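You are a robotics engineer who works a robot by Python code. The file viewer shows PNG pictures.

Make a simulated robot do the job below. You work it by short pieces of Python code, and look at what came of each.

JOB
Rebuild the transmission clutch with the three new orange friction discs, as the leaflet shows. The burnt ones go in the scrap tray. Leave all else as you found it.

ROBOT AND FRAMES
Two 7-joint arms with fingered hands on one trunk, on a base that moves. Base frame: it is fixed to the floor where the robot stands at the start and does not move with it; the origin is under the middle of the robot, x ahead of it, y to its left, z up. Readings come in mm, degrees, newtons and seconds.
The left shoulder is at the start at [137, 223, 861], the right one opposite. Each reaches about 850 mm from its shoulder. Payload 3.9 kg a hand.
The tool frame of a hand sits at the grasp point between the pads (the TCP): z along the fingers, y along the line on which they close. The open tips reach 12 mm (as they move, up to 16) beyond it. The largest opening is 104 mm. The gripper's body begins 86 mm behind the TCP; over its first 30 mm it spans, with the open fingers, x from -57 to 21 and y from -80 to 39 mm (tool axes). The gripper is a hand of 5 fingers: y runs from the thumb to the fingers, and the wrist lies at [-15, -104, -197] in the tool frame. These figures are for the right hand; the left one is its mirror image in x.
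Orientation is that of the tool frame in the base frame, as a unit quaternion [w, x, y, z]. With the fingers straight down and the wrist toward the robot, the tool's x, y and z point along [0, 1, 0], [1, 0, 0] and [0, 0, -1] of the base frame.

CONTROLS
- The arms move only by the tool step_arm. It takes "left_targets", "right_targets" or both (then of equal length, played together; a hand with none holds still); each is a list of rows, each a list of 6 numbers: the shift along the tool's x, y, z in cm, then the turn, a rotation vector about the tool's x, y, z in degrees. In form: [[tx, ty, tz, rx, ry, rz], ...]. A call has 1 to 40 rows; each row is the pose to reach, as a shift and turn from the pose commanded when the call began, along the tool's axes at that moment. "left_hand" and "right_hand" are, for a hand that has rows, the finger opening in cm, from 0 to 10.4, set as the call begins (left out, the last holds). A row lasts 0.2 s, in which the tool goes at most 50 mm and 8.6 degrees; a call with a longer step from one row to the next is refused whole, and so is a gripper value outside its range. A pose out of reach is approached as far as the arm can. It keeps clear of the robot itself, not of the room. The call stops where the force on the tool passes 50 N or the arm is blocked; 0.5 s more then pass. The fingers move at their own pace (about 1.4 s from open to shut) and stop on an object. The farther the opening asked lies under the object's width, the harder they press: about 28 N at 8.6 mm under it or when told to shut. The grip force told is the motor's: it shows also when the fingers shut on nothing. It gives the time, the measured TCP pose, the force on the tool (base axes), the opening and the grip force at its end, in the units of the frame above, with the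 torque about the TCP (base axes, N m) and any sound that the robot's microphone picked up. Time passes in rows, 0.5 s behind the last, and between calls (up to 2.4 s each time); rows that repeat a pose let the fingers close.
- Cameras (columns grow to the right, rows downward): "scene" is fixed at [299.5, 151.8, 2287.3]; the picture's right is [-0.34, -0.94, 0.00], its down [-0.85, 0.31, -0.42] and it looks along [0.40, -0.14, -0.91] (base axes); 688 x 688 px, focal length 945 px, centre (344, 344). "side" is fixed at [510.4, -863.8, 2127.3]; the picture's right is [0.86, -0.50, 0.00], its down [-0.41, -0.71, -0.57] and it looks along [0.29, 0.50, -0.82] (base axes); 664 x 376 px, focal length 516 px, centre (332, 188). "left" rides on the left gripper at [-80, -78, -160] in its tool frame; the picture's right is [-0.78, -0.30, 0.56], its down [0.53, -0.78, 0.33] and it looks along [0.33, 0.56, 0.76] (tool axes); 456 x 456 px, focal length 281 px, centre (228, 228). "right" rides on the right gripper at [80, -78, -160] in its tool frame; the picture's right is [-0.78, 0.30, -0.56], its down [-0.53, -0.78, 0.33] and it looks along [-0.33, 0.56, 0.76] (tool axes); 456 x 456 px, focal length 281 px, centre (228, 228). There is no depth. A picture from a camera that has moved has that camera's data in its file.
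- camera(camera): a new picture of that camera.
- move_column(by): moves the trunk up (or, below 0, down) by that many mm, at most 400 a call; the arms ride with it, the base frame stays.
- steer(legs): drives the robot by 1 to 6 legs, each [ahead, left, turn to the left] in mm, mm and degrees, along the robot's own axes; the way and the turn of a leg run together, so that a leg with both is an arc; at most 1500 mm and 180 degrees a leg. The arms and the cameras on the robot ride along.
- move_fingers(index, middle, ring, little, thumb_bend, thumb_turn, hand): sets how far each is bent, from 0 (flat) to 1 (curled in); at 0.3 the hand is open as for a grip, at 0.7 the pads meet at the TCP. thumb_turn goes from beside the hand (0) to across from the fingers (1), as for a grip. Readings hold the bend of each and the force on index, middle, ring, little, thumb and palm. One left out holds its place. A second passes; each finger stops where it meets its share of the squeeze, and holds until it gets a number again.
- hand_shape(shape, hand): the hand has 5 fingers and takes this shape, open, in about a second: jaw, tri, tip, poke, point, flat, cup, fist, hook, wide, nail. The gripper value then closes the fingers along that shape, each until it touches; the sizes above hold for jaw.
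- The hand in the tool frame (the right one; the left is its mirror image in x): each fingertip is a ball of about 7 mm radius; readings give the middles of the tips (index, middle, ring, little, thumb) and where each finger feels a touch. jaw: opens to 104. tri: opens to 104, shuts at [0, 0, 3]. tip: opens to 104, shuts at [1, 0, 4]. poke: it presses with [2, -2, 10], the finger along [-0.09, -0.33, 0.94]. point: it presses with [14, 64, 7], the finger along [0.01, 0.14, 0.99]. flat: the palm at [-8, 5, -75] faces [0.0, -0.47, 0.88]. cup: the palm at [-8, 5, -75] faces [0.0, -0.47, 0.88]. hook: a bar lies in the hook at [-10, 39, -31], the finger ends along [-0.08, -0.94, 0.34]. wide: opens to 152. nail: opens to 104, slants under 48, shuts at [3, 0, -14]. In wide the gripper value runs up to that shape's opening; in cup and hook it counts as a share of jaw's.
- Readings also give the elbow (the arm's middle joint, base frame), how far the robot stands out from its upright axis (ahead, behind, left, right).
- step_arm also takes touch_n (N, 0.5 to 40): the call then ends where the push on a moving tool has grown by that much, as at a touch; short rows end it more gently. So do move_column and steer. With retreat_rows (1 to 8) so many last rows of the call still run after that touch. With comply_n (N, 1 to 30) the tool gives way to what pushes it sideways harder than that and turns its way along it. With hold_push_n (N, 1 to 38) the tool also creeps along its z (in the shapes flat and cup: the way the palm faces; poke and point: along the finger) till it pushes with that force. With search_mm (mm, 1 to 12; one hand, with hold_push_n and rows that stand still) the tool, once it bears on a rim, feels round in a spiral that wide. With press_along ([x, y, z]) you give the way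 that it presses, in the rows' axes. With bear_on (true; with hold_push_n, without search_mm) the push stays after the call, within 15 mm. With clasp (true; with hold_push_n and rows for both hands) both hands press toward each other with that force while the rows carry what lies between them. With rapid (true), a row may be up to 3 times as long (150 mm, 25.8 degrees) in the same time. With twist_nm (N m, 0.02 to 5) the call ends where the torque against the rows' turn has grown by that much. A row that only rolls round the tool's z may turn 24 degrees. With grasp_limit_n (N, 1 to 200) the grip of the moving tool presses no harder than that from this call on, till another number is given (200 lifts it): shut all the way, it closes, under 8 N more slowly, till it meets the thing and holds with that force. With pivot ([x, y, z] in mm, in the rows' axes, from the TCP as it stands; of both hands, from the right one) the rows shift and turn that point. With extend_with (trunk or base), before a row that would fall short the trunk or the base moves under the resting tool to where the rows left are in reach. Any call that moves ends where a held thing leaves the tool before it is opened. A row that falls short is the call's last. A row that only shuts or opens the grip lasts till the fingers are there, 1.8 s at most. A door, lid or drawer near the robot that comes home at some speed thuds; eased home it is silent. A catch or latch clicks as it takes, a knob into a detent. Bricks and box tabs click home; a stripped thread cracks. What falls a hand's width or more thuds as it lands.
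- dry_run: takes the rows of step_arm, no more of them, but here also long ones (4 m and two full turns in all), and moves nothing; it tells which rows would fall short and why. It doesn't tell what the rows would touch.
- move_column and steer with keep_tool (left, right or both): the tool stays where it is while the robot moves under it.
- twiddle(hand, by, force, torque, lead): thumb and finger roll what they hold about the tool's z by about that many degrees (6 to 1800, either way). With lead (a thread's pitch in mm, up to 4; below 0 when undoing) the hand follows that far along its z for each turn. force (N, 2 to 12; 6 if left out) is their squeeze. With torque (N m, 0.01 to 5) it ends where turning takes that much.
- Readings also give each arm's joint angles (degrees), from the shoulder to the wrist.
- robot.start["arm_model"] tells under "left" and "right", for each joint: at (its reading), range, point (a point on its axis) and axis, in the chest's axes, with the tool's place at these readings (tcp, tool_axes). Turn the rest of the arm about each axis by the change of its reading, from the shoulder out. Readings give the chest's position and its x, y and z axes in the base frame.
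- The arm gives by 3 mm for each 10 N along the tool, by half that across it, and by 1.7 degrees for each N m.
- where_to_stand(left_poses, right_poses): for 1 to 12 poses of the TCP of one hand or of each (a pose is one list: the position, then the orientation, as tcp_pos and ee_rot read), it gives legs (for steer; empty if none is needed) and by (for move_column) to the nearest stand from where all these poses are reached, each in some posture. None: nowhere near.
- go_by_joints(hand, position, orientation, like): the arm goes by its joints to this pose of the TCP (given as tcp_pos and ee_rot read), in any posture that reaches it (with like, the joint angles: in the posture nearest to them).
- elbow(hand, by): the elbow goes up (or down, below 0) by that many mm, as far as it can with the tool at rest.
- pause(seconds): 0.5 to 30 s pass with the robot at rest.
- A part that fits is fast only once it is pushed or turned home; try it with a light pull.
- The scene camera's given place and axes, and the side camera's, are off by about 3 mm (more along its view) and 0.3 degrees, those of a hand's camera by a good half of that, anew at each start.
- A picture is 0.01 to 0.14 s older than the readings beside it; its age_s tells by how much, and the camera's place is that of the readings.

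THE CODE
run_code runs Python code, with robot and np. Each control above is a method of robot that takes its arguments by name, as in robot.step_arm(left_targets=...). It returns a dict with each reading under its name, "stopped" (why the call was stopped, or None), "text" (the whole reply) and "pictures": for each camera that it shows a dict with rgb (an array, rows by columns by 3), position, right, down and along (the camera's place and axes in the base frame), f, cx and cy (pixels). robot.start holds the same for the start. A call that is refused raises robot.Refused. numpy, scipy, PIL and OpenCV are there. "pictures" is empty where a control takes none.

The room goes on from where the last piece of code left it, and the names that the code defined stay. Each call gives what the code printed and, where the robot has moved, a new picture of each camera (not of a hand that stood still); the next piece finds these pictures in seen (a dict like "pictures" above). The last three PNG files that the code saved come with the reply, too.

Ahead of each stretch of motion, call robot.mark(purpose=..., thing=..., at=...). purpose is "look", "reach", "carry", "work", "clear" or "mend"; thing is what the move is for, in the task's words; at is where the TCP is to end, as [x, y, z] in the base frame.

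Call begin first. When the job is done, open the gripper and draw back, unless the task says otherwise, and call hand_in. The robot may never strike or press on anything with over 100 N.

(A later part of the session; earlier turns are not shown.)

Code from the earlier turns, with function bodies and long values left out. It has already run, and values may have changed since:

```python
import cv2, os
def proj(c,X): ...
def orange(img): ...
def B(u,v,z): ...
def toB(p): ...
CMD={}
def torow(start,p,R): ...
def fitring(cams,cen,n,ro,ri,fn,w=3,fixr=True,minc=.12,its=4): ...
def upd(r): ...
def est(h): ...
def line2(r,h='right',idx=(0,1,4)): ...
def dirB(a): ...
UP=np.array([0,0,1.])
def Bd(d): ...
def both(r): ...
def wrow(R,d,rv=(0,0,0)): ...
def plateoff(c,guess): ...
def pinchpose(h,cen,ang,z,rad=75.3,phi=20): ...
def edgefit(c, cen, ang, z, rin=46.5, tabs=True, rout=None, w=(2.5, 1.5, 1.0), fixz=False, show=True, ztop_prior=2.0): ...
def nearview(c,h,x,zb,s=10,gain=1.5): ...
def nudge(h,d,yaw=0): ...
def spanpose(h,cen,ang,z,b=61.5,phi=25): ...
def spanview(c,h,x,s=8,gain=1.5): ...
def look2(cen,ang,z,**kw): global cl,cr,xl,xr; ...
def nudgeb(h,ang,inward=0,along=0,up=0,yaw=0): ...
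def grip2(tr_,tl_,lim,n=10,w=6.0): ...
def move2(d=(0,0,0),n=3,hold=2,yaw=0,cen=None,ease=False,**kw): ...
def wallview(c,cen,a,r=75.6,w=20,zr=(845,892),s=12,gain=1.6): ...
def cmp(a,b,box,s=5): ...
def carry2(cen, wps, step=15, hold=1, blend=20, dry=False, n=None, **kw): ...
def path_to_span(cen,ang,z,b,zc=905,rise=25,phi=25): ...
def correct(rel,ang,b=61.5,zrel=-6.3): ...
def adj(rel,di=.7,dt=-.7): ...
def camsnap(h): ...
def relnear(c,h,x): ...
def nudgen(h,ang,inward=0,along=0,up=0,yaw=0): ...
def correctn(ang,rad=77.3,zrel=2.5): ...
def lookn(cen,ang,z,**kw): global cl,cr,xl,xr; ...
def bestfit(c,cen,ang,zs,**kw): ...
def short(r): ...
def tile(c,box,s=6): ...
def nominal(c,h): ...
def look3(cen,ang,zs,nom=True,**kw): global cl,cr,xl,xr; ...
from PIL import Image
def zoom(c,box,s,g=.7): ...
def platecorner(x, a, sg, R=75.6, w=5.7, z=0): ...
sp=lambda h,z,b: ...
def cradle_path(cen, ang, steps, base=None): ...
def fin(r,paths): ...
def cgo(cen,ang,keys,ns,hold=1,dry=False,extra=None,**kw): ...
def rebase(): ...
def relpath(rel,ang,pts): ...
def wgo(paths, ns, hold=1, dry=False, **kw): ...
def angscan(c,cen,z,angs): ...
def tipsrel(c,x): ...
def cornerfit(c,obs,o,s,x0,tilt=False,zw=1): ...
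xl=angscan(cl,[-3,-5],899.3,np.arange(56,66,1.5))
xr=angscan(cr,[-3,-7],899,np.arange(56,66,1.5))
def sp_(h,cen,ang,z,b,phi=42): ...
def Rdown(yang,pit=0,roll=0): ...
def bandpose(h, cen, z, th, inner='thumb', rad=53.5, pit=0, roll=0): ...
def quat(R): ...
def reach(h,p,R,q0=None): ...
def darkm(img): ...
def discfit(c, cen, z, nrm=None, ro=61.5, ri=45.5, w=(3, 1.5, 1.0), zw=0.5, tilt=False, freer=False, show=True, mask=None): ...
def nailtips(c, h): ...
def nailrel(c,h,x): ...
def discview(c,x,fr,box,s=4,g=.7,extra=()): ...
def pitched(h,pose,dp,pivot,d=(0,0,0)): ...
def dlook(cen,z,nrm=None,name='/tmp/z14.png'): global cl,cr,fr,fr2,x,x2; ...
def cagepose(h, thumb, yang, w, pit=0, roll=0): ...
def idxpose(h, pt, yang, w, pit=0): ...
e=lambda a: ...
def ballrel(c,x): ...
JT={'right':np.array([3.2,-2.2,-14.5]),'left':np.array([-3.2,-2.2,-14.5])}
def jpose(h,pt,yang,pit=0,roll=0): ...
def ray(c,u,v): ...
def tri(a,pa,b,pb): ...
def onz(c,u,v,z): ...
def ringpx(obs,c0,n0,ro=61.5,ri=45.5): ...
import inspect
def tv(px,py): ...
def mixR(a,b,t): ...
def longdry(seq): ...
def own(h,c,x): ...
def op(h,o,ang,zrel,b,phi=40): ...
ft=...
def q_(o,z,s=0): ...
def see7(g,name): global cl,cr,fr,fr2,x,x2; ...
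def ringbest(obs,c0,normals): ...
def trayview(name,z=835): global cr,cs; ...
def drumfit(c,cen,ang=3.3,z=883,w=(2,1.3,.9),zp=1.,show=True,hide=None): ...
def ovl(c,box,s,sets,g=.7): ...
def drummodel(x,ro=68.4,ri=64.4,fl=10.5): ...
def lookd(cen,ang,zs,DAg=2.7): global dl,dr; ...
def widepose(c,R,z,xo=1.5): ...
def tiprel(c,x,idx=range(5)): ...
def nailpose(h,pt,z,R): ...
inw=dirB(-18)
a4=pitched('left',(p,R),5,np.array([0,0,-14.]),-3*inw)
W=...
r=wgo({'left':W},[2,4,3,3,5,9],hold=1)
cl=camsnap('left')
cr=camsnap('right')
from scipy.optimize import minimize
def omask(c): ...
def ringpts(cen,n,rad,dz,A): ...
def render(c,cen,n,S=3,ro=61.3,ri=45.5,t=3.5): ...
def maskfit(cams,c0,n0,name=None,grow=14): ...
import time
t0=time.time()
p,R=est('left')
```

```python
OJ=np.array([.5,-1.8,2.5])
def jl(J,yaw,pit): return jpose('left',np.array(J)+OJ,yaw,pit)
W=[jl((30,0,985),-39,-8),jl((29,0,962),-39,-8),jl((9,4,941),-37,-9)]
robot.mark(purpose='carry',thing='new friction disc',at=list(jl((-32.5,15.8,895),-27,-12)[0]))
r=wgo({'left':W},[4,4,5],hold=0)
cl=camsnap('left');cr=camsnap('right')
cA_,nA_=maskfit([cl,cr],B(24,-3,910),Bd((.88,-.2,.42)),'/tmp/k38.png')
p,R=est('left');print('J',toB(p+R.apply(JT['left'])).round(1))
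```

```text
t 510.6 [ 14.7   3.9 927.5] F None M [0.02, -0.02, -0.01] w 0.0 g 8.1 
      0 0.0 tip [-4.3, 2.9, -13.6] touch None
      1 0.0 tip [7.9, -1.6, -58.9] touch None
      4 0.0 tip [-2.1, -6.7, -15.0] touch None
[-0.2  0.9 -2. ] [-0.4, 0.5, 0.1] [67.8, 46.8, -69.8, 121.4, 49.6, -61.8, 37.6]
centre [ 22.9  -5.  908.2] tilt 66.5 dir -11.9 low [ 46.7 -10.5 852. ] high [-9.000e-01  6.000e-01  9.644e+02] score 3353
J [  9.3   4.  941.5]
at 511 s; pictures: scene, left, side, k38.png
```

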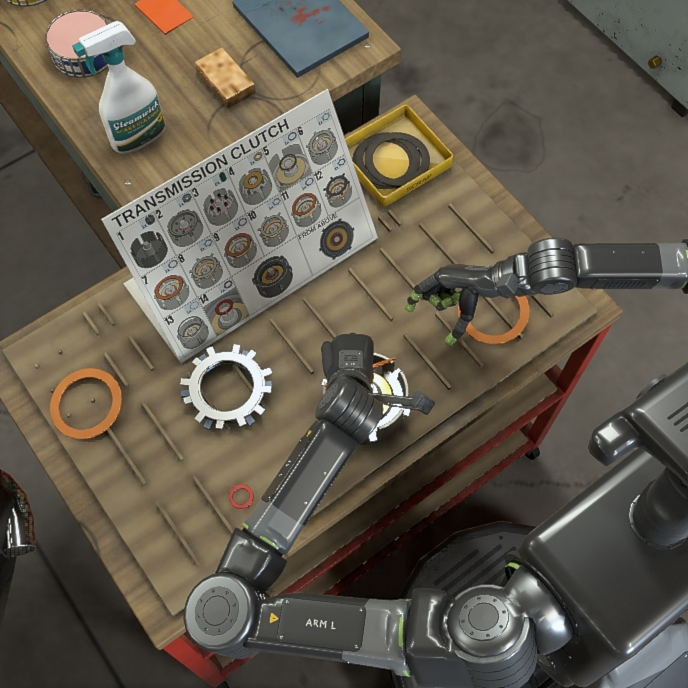

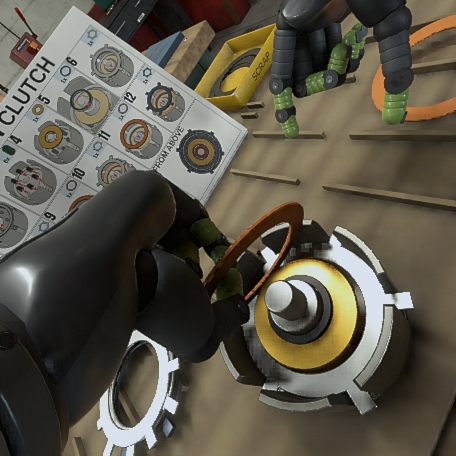

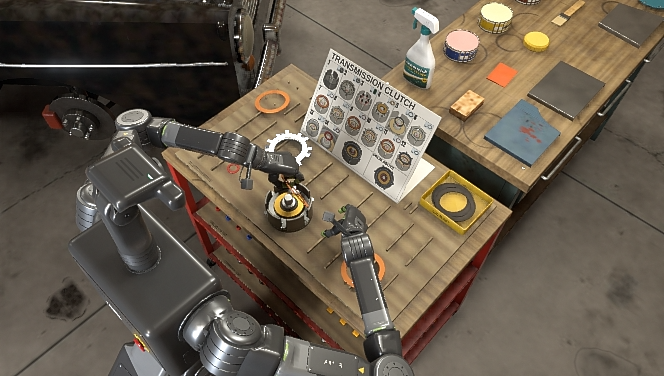

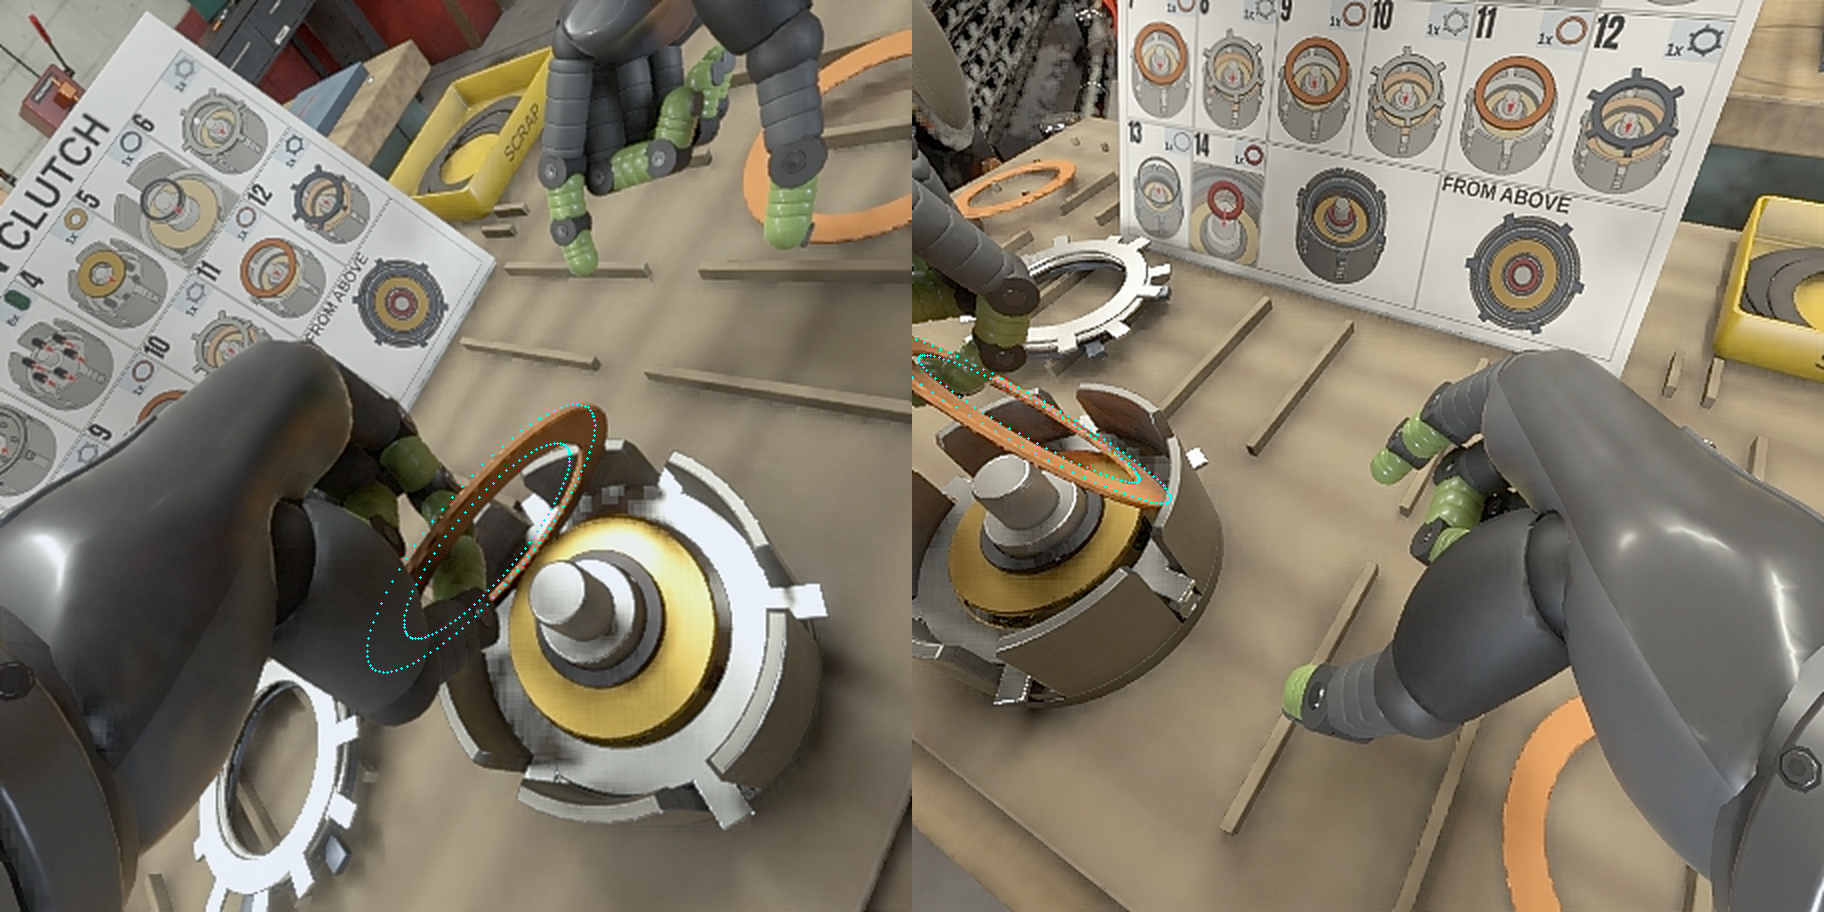

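```python
W=[jl((-13,9,921),-33,-11),jl((-29,14,904),-28,-12)]
r=wgo({'left':W},[4,4],hold=0)
cl=camsnap('left');cr=camsnap('right')
cA_,nA_=maskfit([cl,cr],B(7,-3,886),Bd((.5,-.2,.85)),'/tmp/k39.png')
p,R=est('left');print('J',toB(p+R.apply(JT['left'])).round(1))
```

```text
t 512.5 [-22.5  13.  890. ] F None M [-0.02, 0.0, -0.04] w 0.0 g 8.1 
      0 0.0 tip [-4.3, 2.9, -13.6] touch None
      1 0.1 tip [7.9, -1.6, -58.9] touch None
      4 0.0 tip [-2.1, -6.7, -15.0] touch None
[-0.1 -0.5 -2.7] [0.2, 0.5, -0.9] [57.2, 49.6, -70.4, 131.2, 29.6, -65.6, 53.2]
centre [  2.5  -1.4 888.8] tilt 32.0 dir -31.6 low [ 46.9 -28.3 856.3] high [-42.   25.6 921.3] score 5694
J [-28.6  12.6 903.8]
at 513 s; pictures: scene, left, side, k39.png
```

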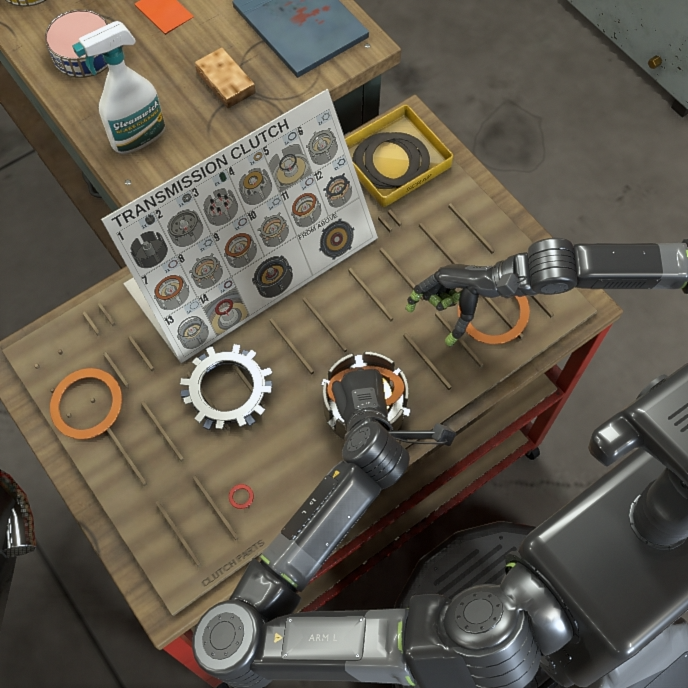

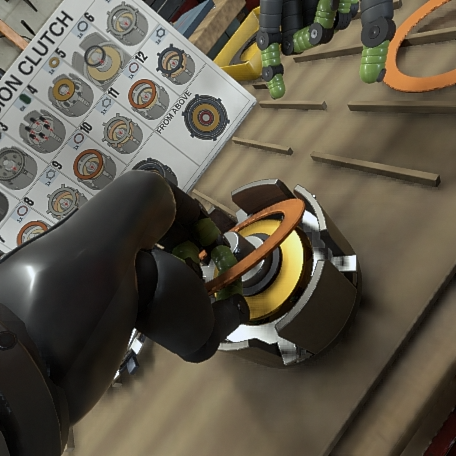

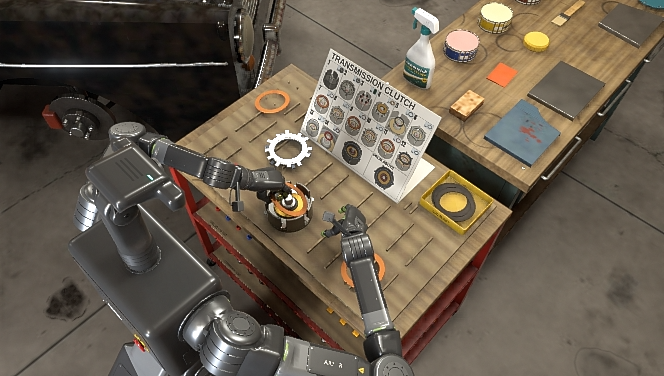

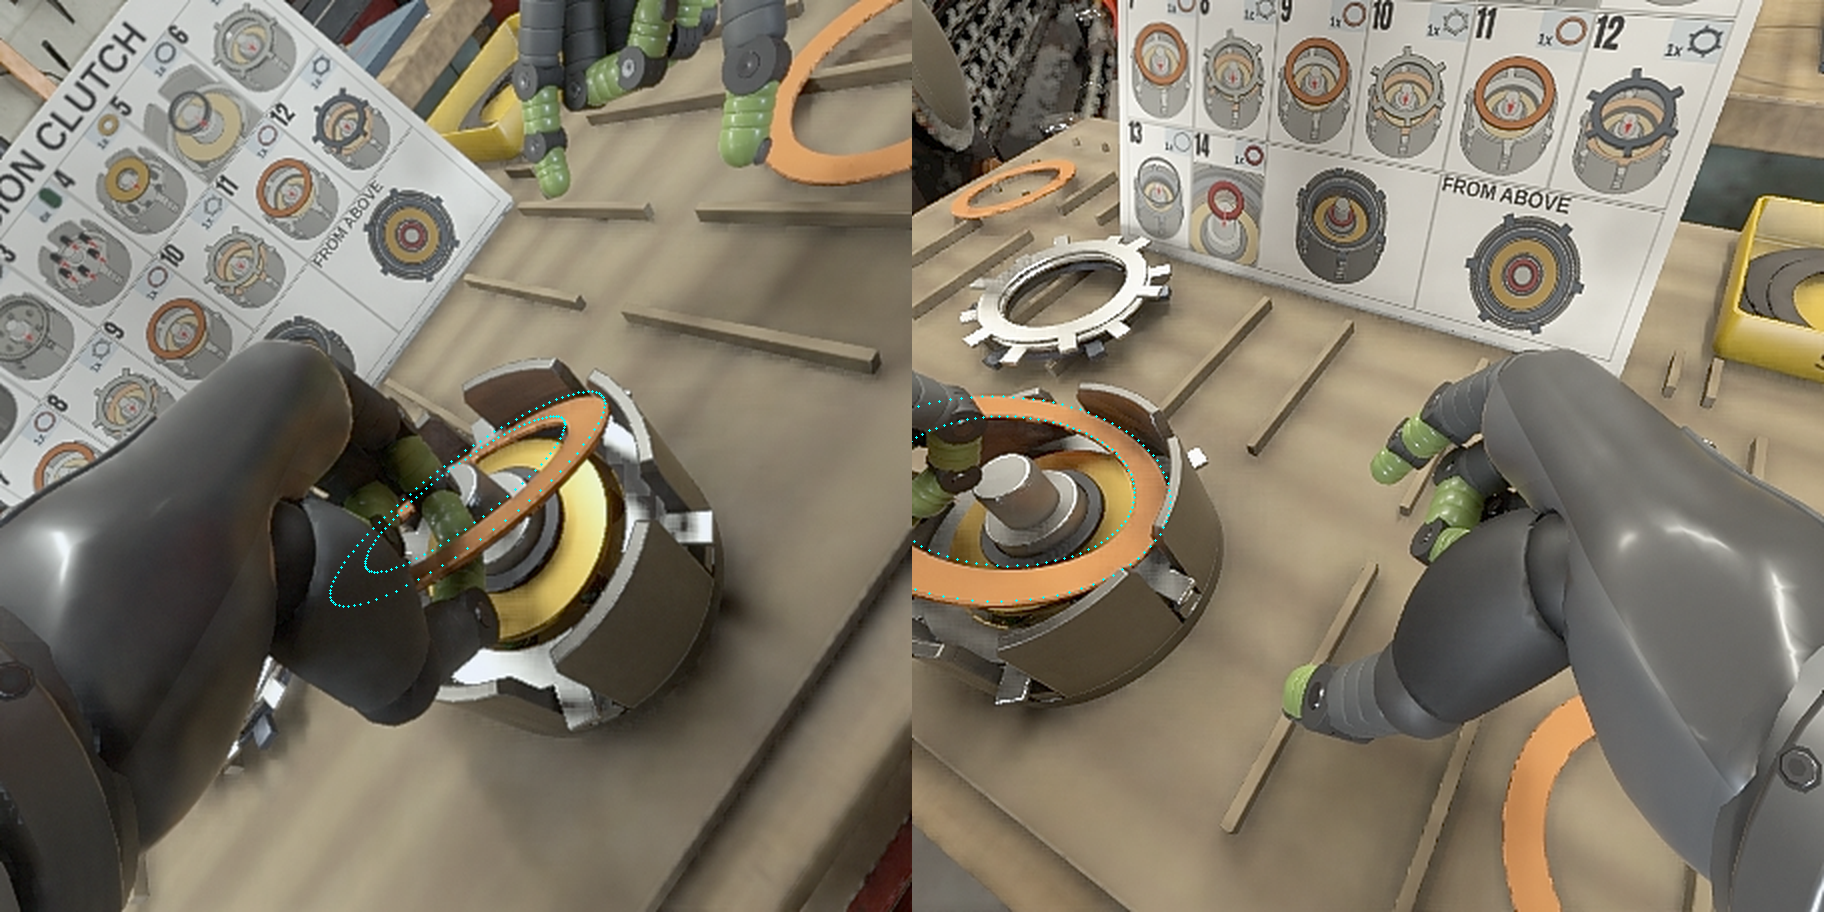

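```python
r=wgo({'left':[jl((-30,14.5,892.5),-28,-16)]},[4],hold=1,touch_n=2.5)
cl=camsnap('left');cr=camsnap('right')
cA_,nA_=maskfit([cl,cr],B(4,-3,882),Bd((.37,-.22,.9)),'/tmp/k40.png')
p,R=est('left');print('J',toB(p+R.apply(JT['left'])).round(1))
```

```text
t 514.0 [-22.4  15.1 883.1] F None M [0.0, -0.03, 0.0] w 0.0 g 8.0 stopped in row 4 (left hand): the force on the tool changed by as much as was asked; the commanded pose now lies on the row's line, as far along as the tool got
      0 1.6 tip [-4.3, 2.9, -13.6] touch [-1.6, 20.2, -14.0]
      1 0.1 tip [7.9, -1.6, -58.9] touch None
      4 0.0 tip [-2.1, -6.7, -15.0] touch None
[0.2 1.6 1.5] [1.0, 0.6, 0.9] [54.0, 50.7, -70.5, 131.8, 23.8, -63.0, 54.9]
centre [  3.6  -2.2 886. ] tilt 28.4 dir -22.1 low [ 53.5 -22.7 856.9] high [-46.3  18.3 915.1] score 5186
J [-29.1  14.9 896.6]
at 514 s; pictures: scene, left, side, k40.png
```

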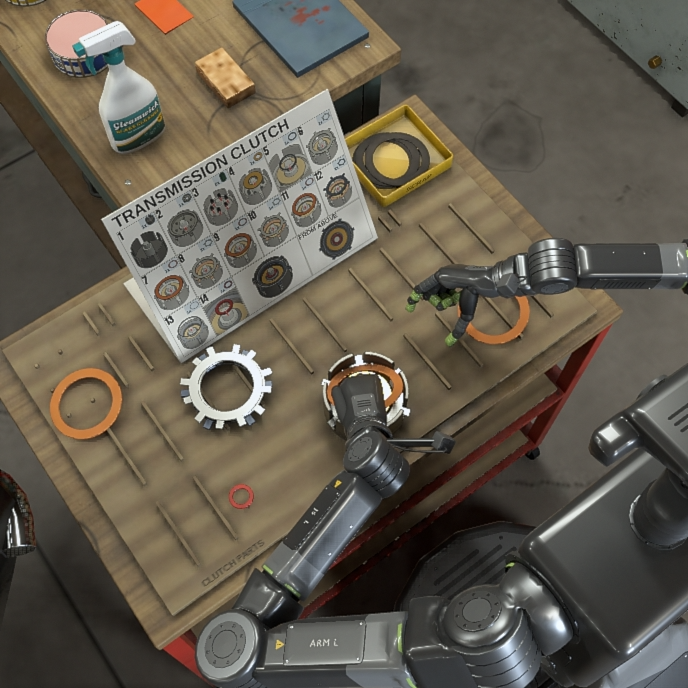

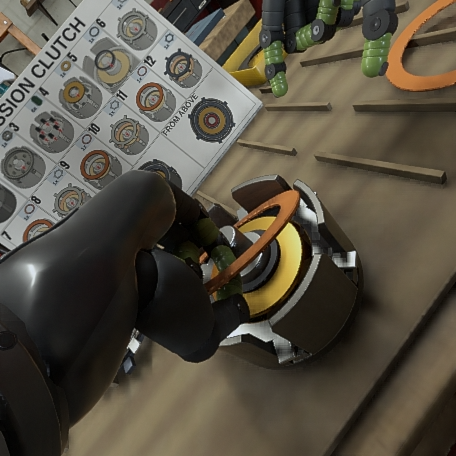

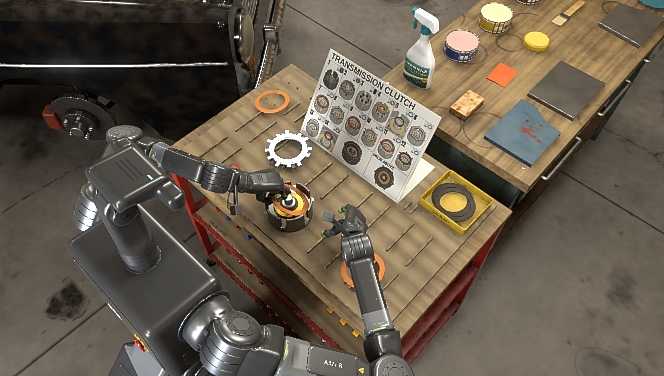

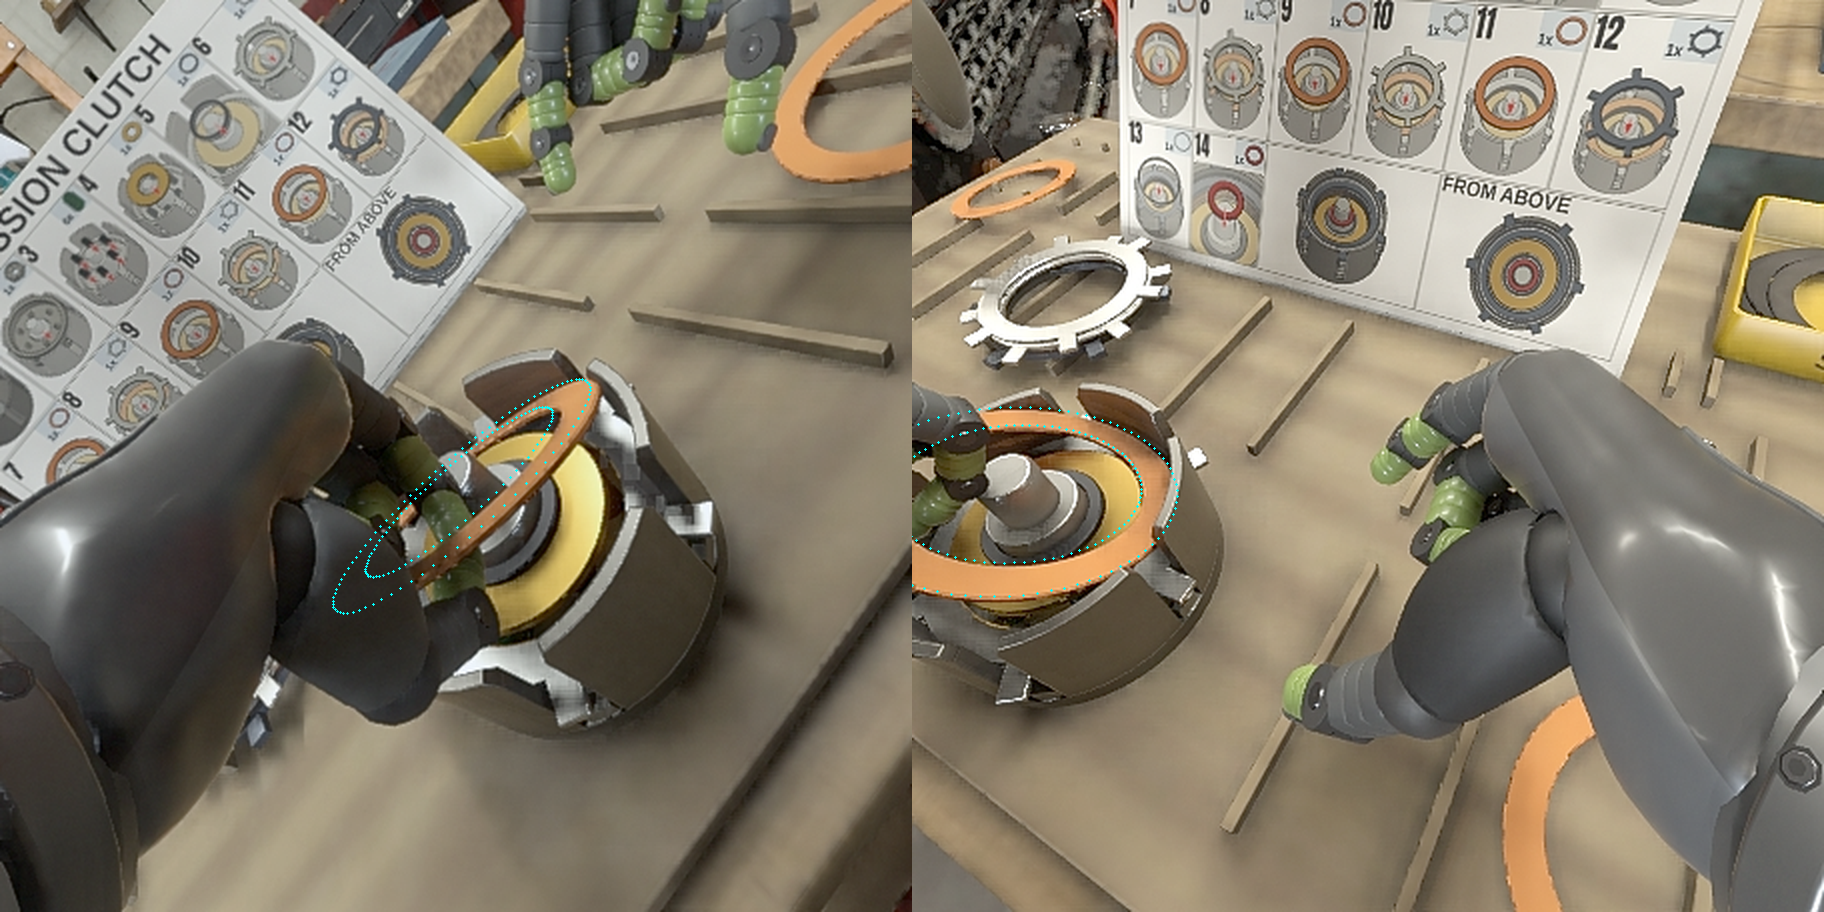

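```python
p,R=est('left');R=CMD['left'][1];p=CMD['left'][0];bk=dirB(152.5)
rows=[torow(CMD['left'],p+b_*bk+z_*UP,R) for b_,z_ in((7,3.2),(14,4),(18,4.5),(18,4.5),(18,4.5))]
robot.mark(purpose='clear',thing='new friction disc',at=list(p+18*bk+4.5*UP))
r=upd(robot.step_arm(left_targets=rows,left_hand=4.2));CMD['left']=(p+18*bk+4.5*UP,R);line2(r,'left')
print([l for l in r['text'].split('\n') if 'sound' in l or 'heard' in l])
cl=camsnap('left');cr=camsnap('right')
Image.fromarray(np.hstack([zoom(cl,(150,130,400,400),3),zoom(cr,(0,130,250,400),3)])).save('/tmp/k41.png')
```

```text
t 515.2 [-38.4  22.1 888.2] F [0.03, -0.16, 0.02] M [-0.01, -0.02, 0.02] w 42.5 g 0.0 
      0 0.0 tip [-1.3, 27.9, -13.8] touch None
      1 0.0 tip [8.1, -3.0, -46.6] touch None
      4 0.0 tip [-1.2, -29.1, -14.9] touch None
[]
at 515 s; pictures: scene, left, side, k41.png
```

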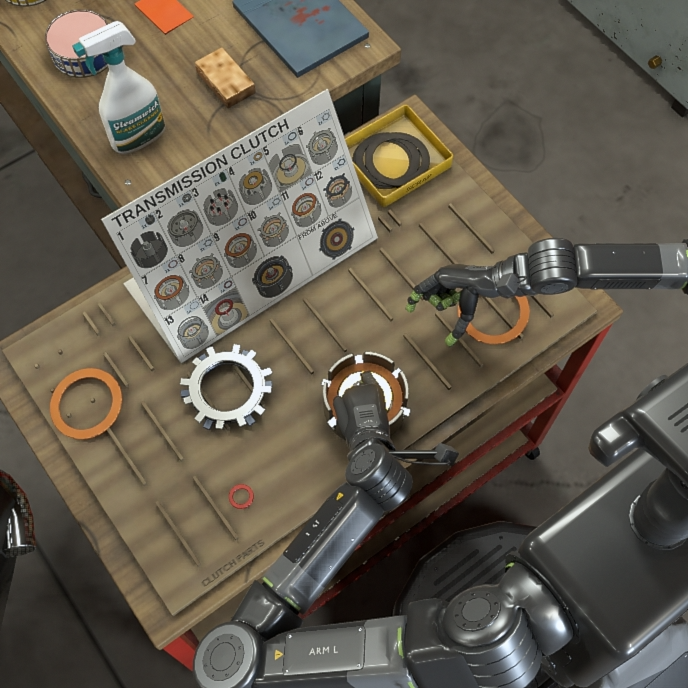

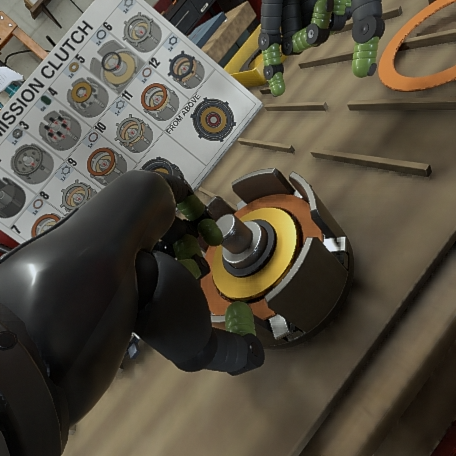

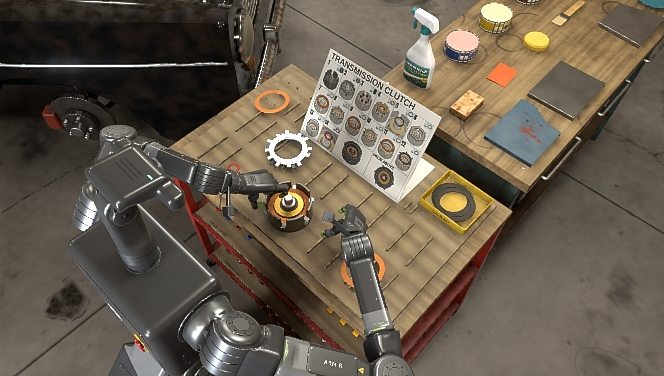

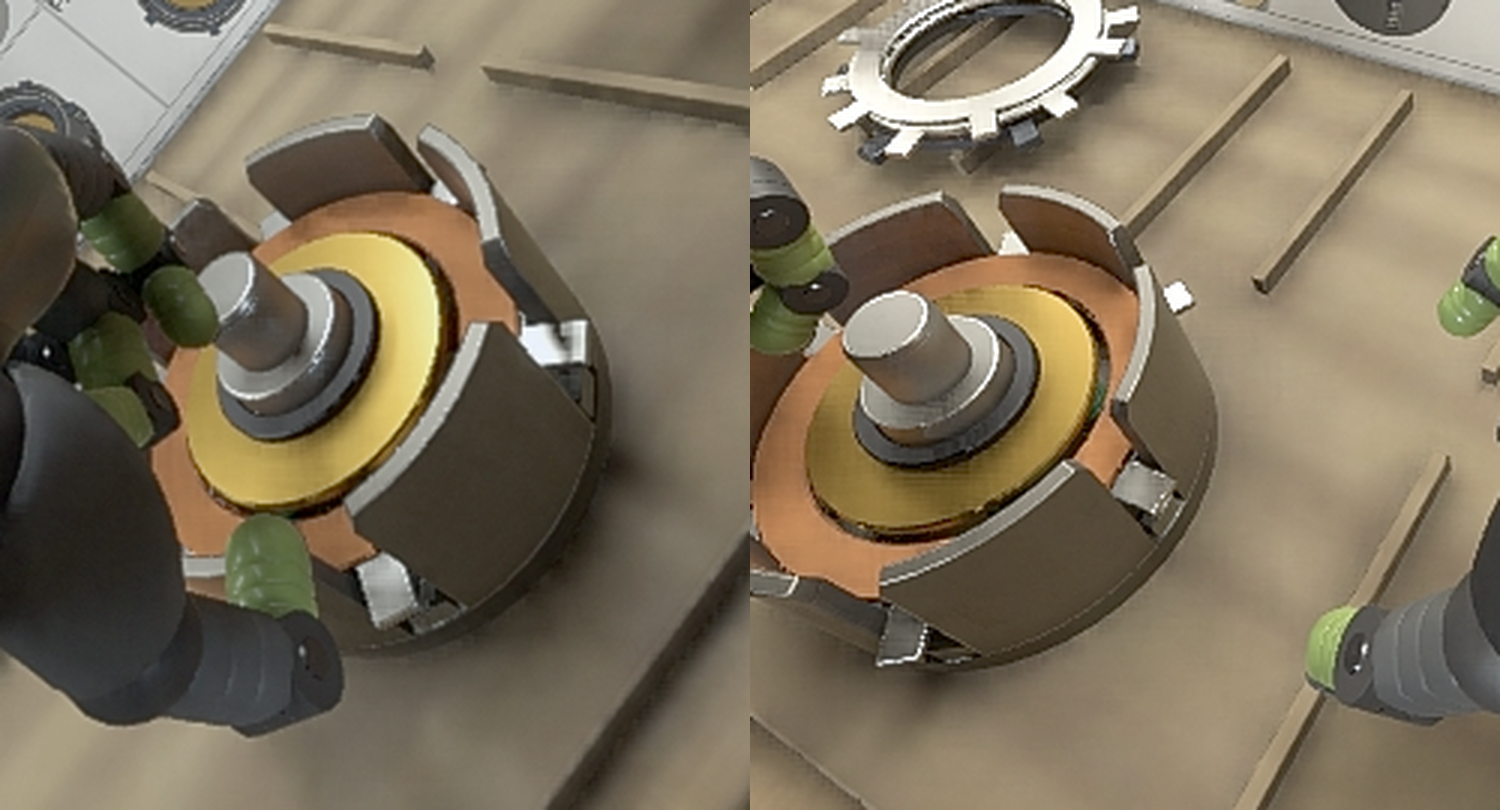

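```python
c8=(156.5,169.5);p,R=CMD['left']
robot.mark(purpose='clear',thing='new friction disc',at=list(p+Bd((5,40,62))))
hovP={h:sp_(h,c8,18.2,842,76,32) for h in('right','left')}
r=wgo({'left':[(p+Bd((-3,4,28)),R),(p+Bd((25,75,62)),mixR(R,hovP['left'][1],.2))]},[2,4],hold=0)
r=upd(robot.hand_shape(shape='tip',hand='left'))
pr,Rr=CMD['right'];pl,Rl=CMD['left']
WR=[(B(60,-90,945),mixR(Rr,hovP['right'][1],.3)),sp_('right',c8,22,925,105,33),sp_('right',c8,18.2,868,82,32),hovP['right']]
WL=[(B(85,215,945),mixR(Rl,hovP['left'][1],.6)),sp_('left',c8,19,900,92,32),sp_('left',c8,18.2,862,80,32),hovP['left']]
robot.mark(purpose='reach',thing='middle steel plate',at=list(hovP['right'][0]))
r=wgo({'right':WR,'left':WL},[6,6,4,3],hold=1,right_hand=6.4,left_hand=6.4,grasp_limit_n=1)
rel=look3(c8,18.2,[839.7])
```

```text
t 517.5 [-12.7  97.1 948.7] F None M [0.02, -0.03, -0.03] w 42.2 g 0.0 
      0 0.1 tip [-1.3, 27.9, -13.8] touch None
      1 0.1 tip [8.1, -3.0, -46.6] touch None
      4 0.0 tip [-1.2, -29.1, -14.9] touch None
[ 0.6 -1.4 -0.9] [0.0, 0.5, -0.2] [59.7, 68.1, -61.4, 131.2, 51.8, -51.9, 44.8]
t523.3 
  r z843.7 F[-0.1 -1.1  0.3] | I 0.0 [0.2, 36.7, 4.0] None | T 0.0 [0.4, -42.7, 3.8] None
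  l z845.1 F[ 0.1  0.1 -0.5] | I 0.0 [0.3, 38.9, 4.2] None | T 0.0 [-0.7, -39.9, 3.4] None
right [-0.3 -1.6 -1.8] 68.7 0.8 [0.0, 0.0, 0.1, 0.0, 0.0, 0.0] [64.8, -1.6, -76.9, 67.8, 21.9, -57.6, 99.1]
left [-0.3 -3.   0.3] 63.9 0.1 [0.0, 0.0, 0.0, 0.0, 0.0, 0.1] [61.8, 45.4, -56.3, 51.6, 108.4, -54.8, -16.4]
fit [156.  170.2 840.1  18.1] (79, 0.14)
fit [155.2 168.  838.6  18.3] (83, 0.14)
left index (c,b,vs top) [41.4 73.9  4.1] thumb [-36.   74.1   3.6]
right index (c,b,vs top) [39.1 76.8  1.2] thumb [-38.3  77.    1. ]
at 523 s; pictures: scene, right, left, side, a.png
```

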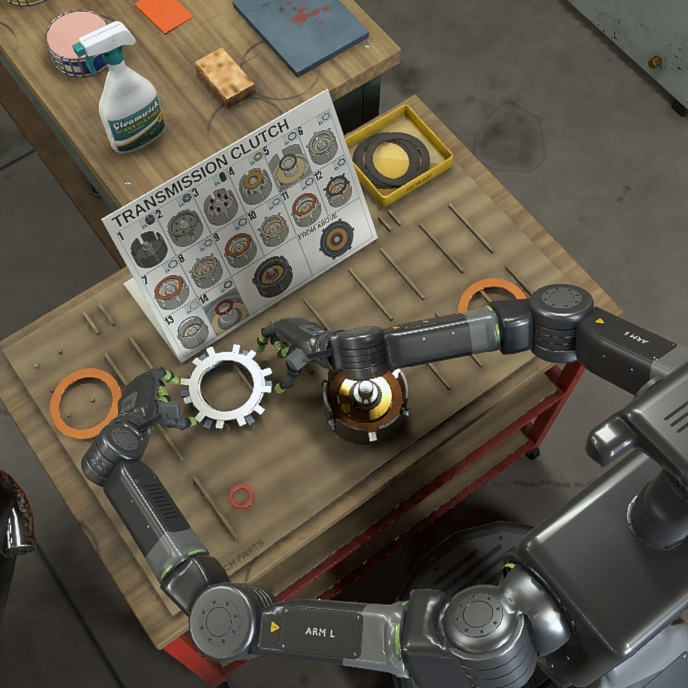

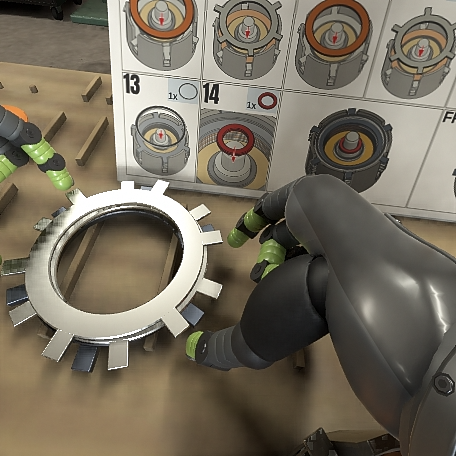

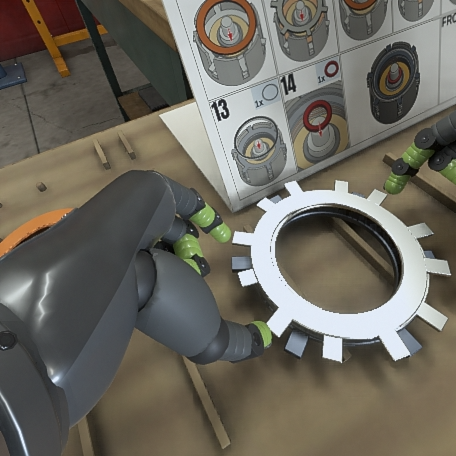

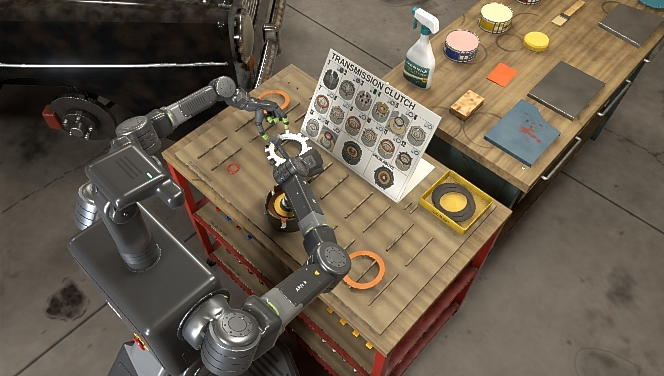

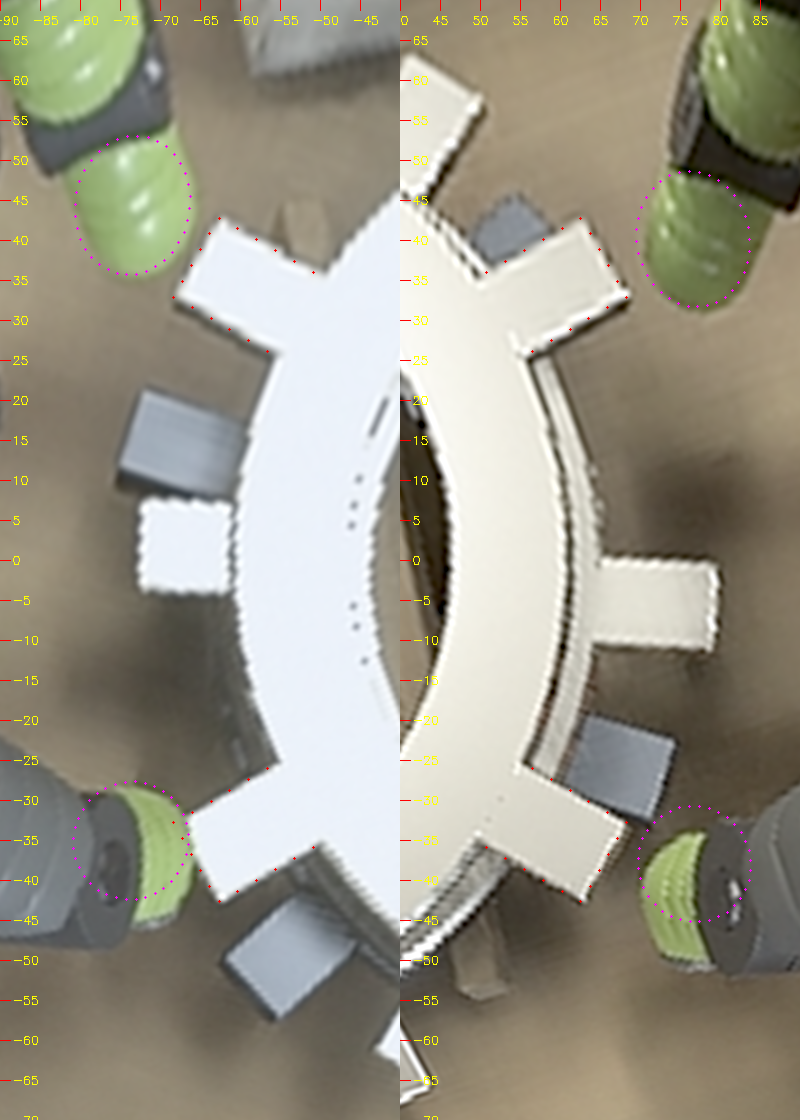

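```python
O={'right':own('right',cr,xr),'left':own('left',cl,xl)};print(O)
W={h:[op(h,O[h],18.0,-5,74.5,32),op(h,O[h],18.0,-11.8,71,32)] for h in O}
r=wgo(W,[3,3],hold=1,right_hand=6.3,grasp_limit_n=10)
rel=look3(c8,18.2,[839.7])
```

```text
{'right': array([156.21009831, 169.57368942, 840.89605855,  18.26377443]), 'left': array([154.19479469, 172.89984501, 838.15877121,  18.10837313])}
t525.0 
  r z831.4 F[-0.  -0.8  0. ] | I 0.0 [-0.8, 37.8, 3.7] None | T 0.0 [-0.1, -39.9, 3.9] None
  l z830.0 F[-0.1 -0.1  0.1] | I 0.1 [0.3, 38.9, 4.2] None | T 0.0 [-0.7, -39.9, 3.4] None
right [-0.3 -1.7 -1. ] 66.6 0.0 [0.0, 0.0, 0.0, 0.0, 0.0, 0.0] [68.6, -2.4, -84.9, 65.1, 24.9, -54.4, 105.6]
left [ 1.2 -3.7  0.6] 63.9 0.0 [0.1, 0.0, 0.1, 0.0, 0.0, 0.0] [60.2, 44.5, -55.8, 50.7, 108.7, -53.7, -18.0]
fit [154.9 169.4 839.1  18.1] (72, 0.17)
fit [156.  168.  839.4  18.2] (82, 0.12)
left index (c,b,vs top) [ 39.5  70.6 -12.6] thumb [-37.9  70.7 -13. ]
right index (c,b,vs top) [ 38.2  70.8 -11.4] thumb [-39.2  70.6 -11.5]
at 525 s; pictures: scene, right, left, side, a.png
```

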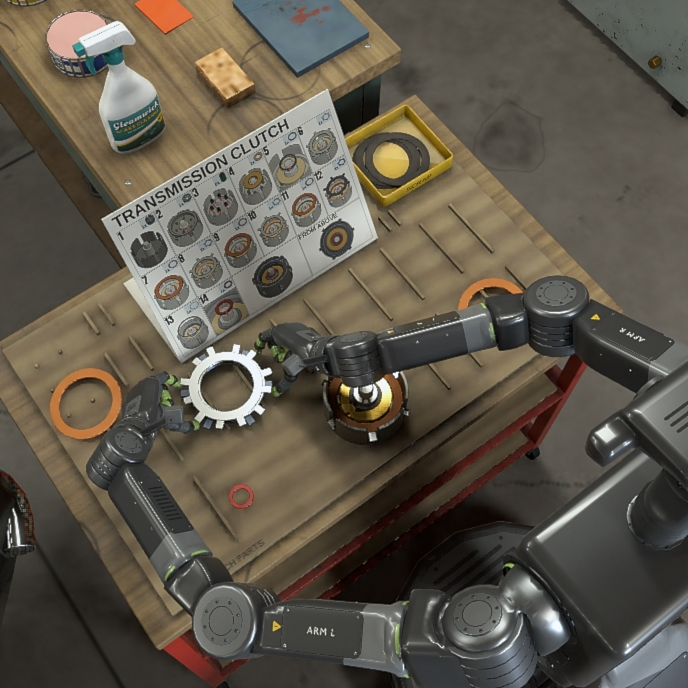

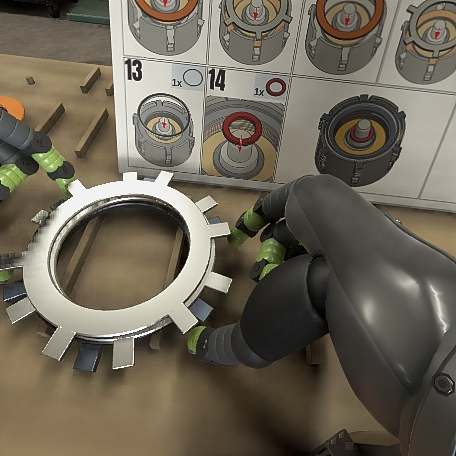

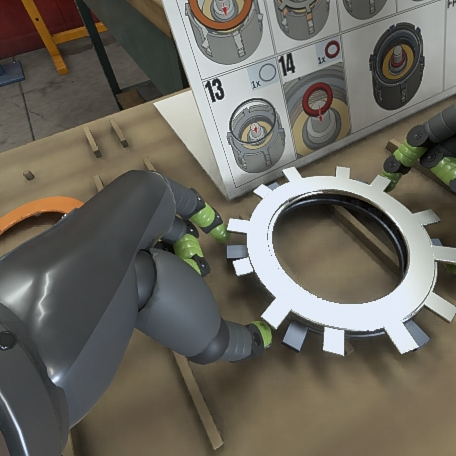

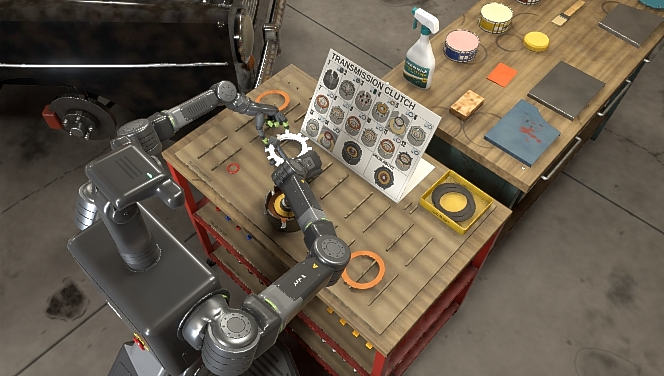

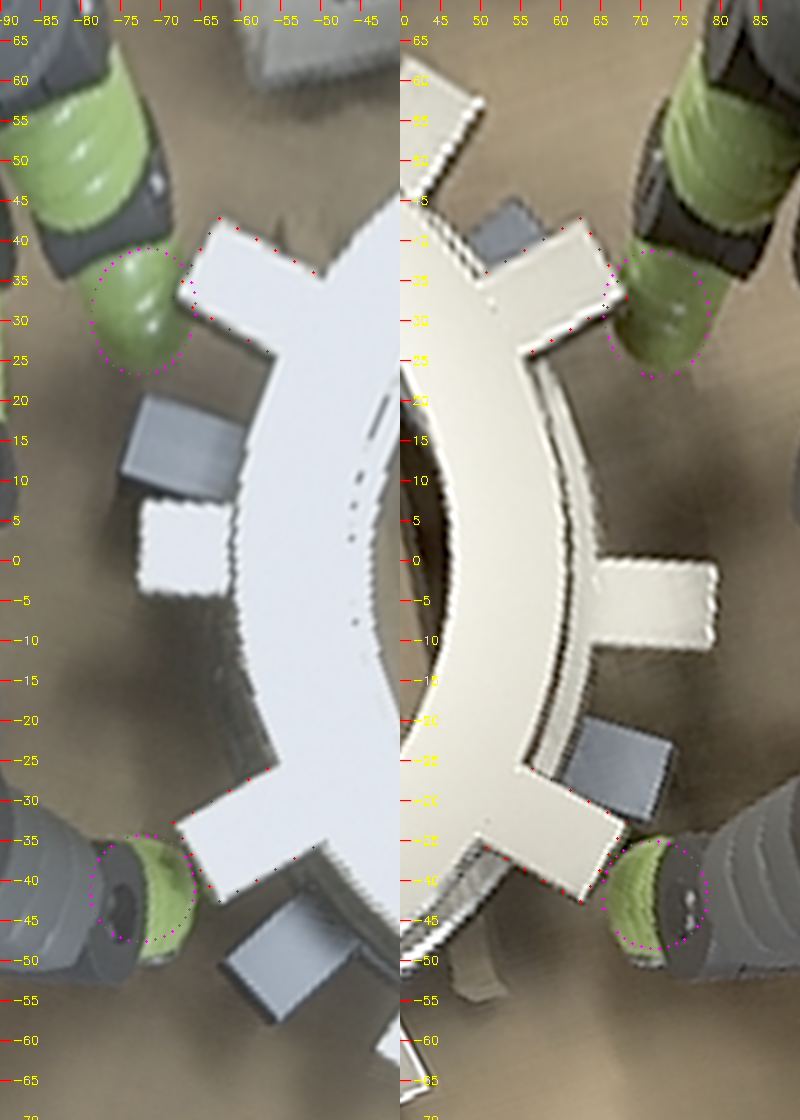

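```python
O={'right':own('right',cr,xr),'left':own('left',cl,xl)};print(O)
W={h:[op(h,O[h],18.1,z,b,ph) for b,z,ph in((68,-12,32),(65.8,-9.5,32),(64.6,-3,32),(64.3,6,33),(64,16,35))] for h in O}
robot.mark(purpose='carry',thing='middle steel plate',at=list(W['right'][-1][0]))
r=wgo(W,[2,2,3,3,3],hold=1,grasp_limit_n=1)
rel=look3(c8,18.1,[866,868,870,872])
```

```text
{'right': array([156.45924374, 169.22093541, 840.54437538,  18.18795597]), 'left': array([153.61764705, 173.38684718, 839.18718877,  18.06366508])}
t528.3 
  r z857.7 F[-1.2 -1.4 -1.5] | I 0.8 [-0.8, 37.8, 3.7] [6.3, 38.3, -3.1] | T 0.8 [-0.7, -40.6, 3.3] [4.8, -40.2, -3.4]
  l z857.7 F[-0.   1.  -0.2] | I 1.1 [0.3, 38.9, 4.2] [-6.6, 38.9, -6.5] | T 0.8 [0.1, -39.2, 2.6] [-5.7, -39.1, -6.3]
right [-0.1 -0.2 -1.3] 67.9 1.0 [0.8, 0.0, 0.0, 0.0, 0.8, 0.1] [70.3, -1.7, -84.1, 67.4, 25.9, -54.5, 107.0]
left [ 1.4 -0.9  0.8] 62.3 0.9 [1.1, 0.0, 0.0, 0.0, 0.8, 0.0] [61.5, 46.2, -55.7, 53.2, 110.8, -55.5, -15.1]
fit [153.9 173.  872.   17.7] (75, 0.2)
fit [153.9 168.1 869.6  17.7] (78, 0.2)
left index (c,b,vs top) [ 39.5  64.5 -16.3] thumb [-37.9  64.2 -16.8]
right index (c,b,vs top) [ 41.   63.9 -14.1] thumb [-36.4  64.2 -14.3]
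at 528 s; pictures: scene, right, left, side, a.png
```

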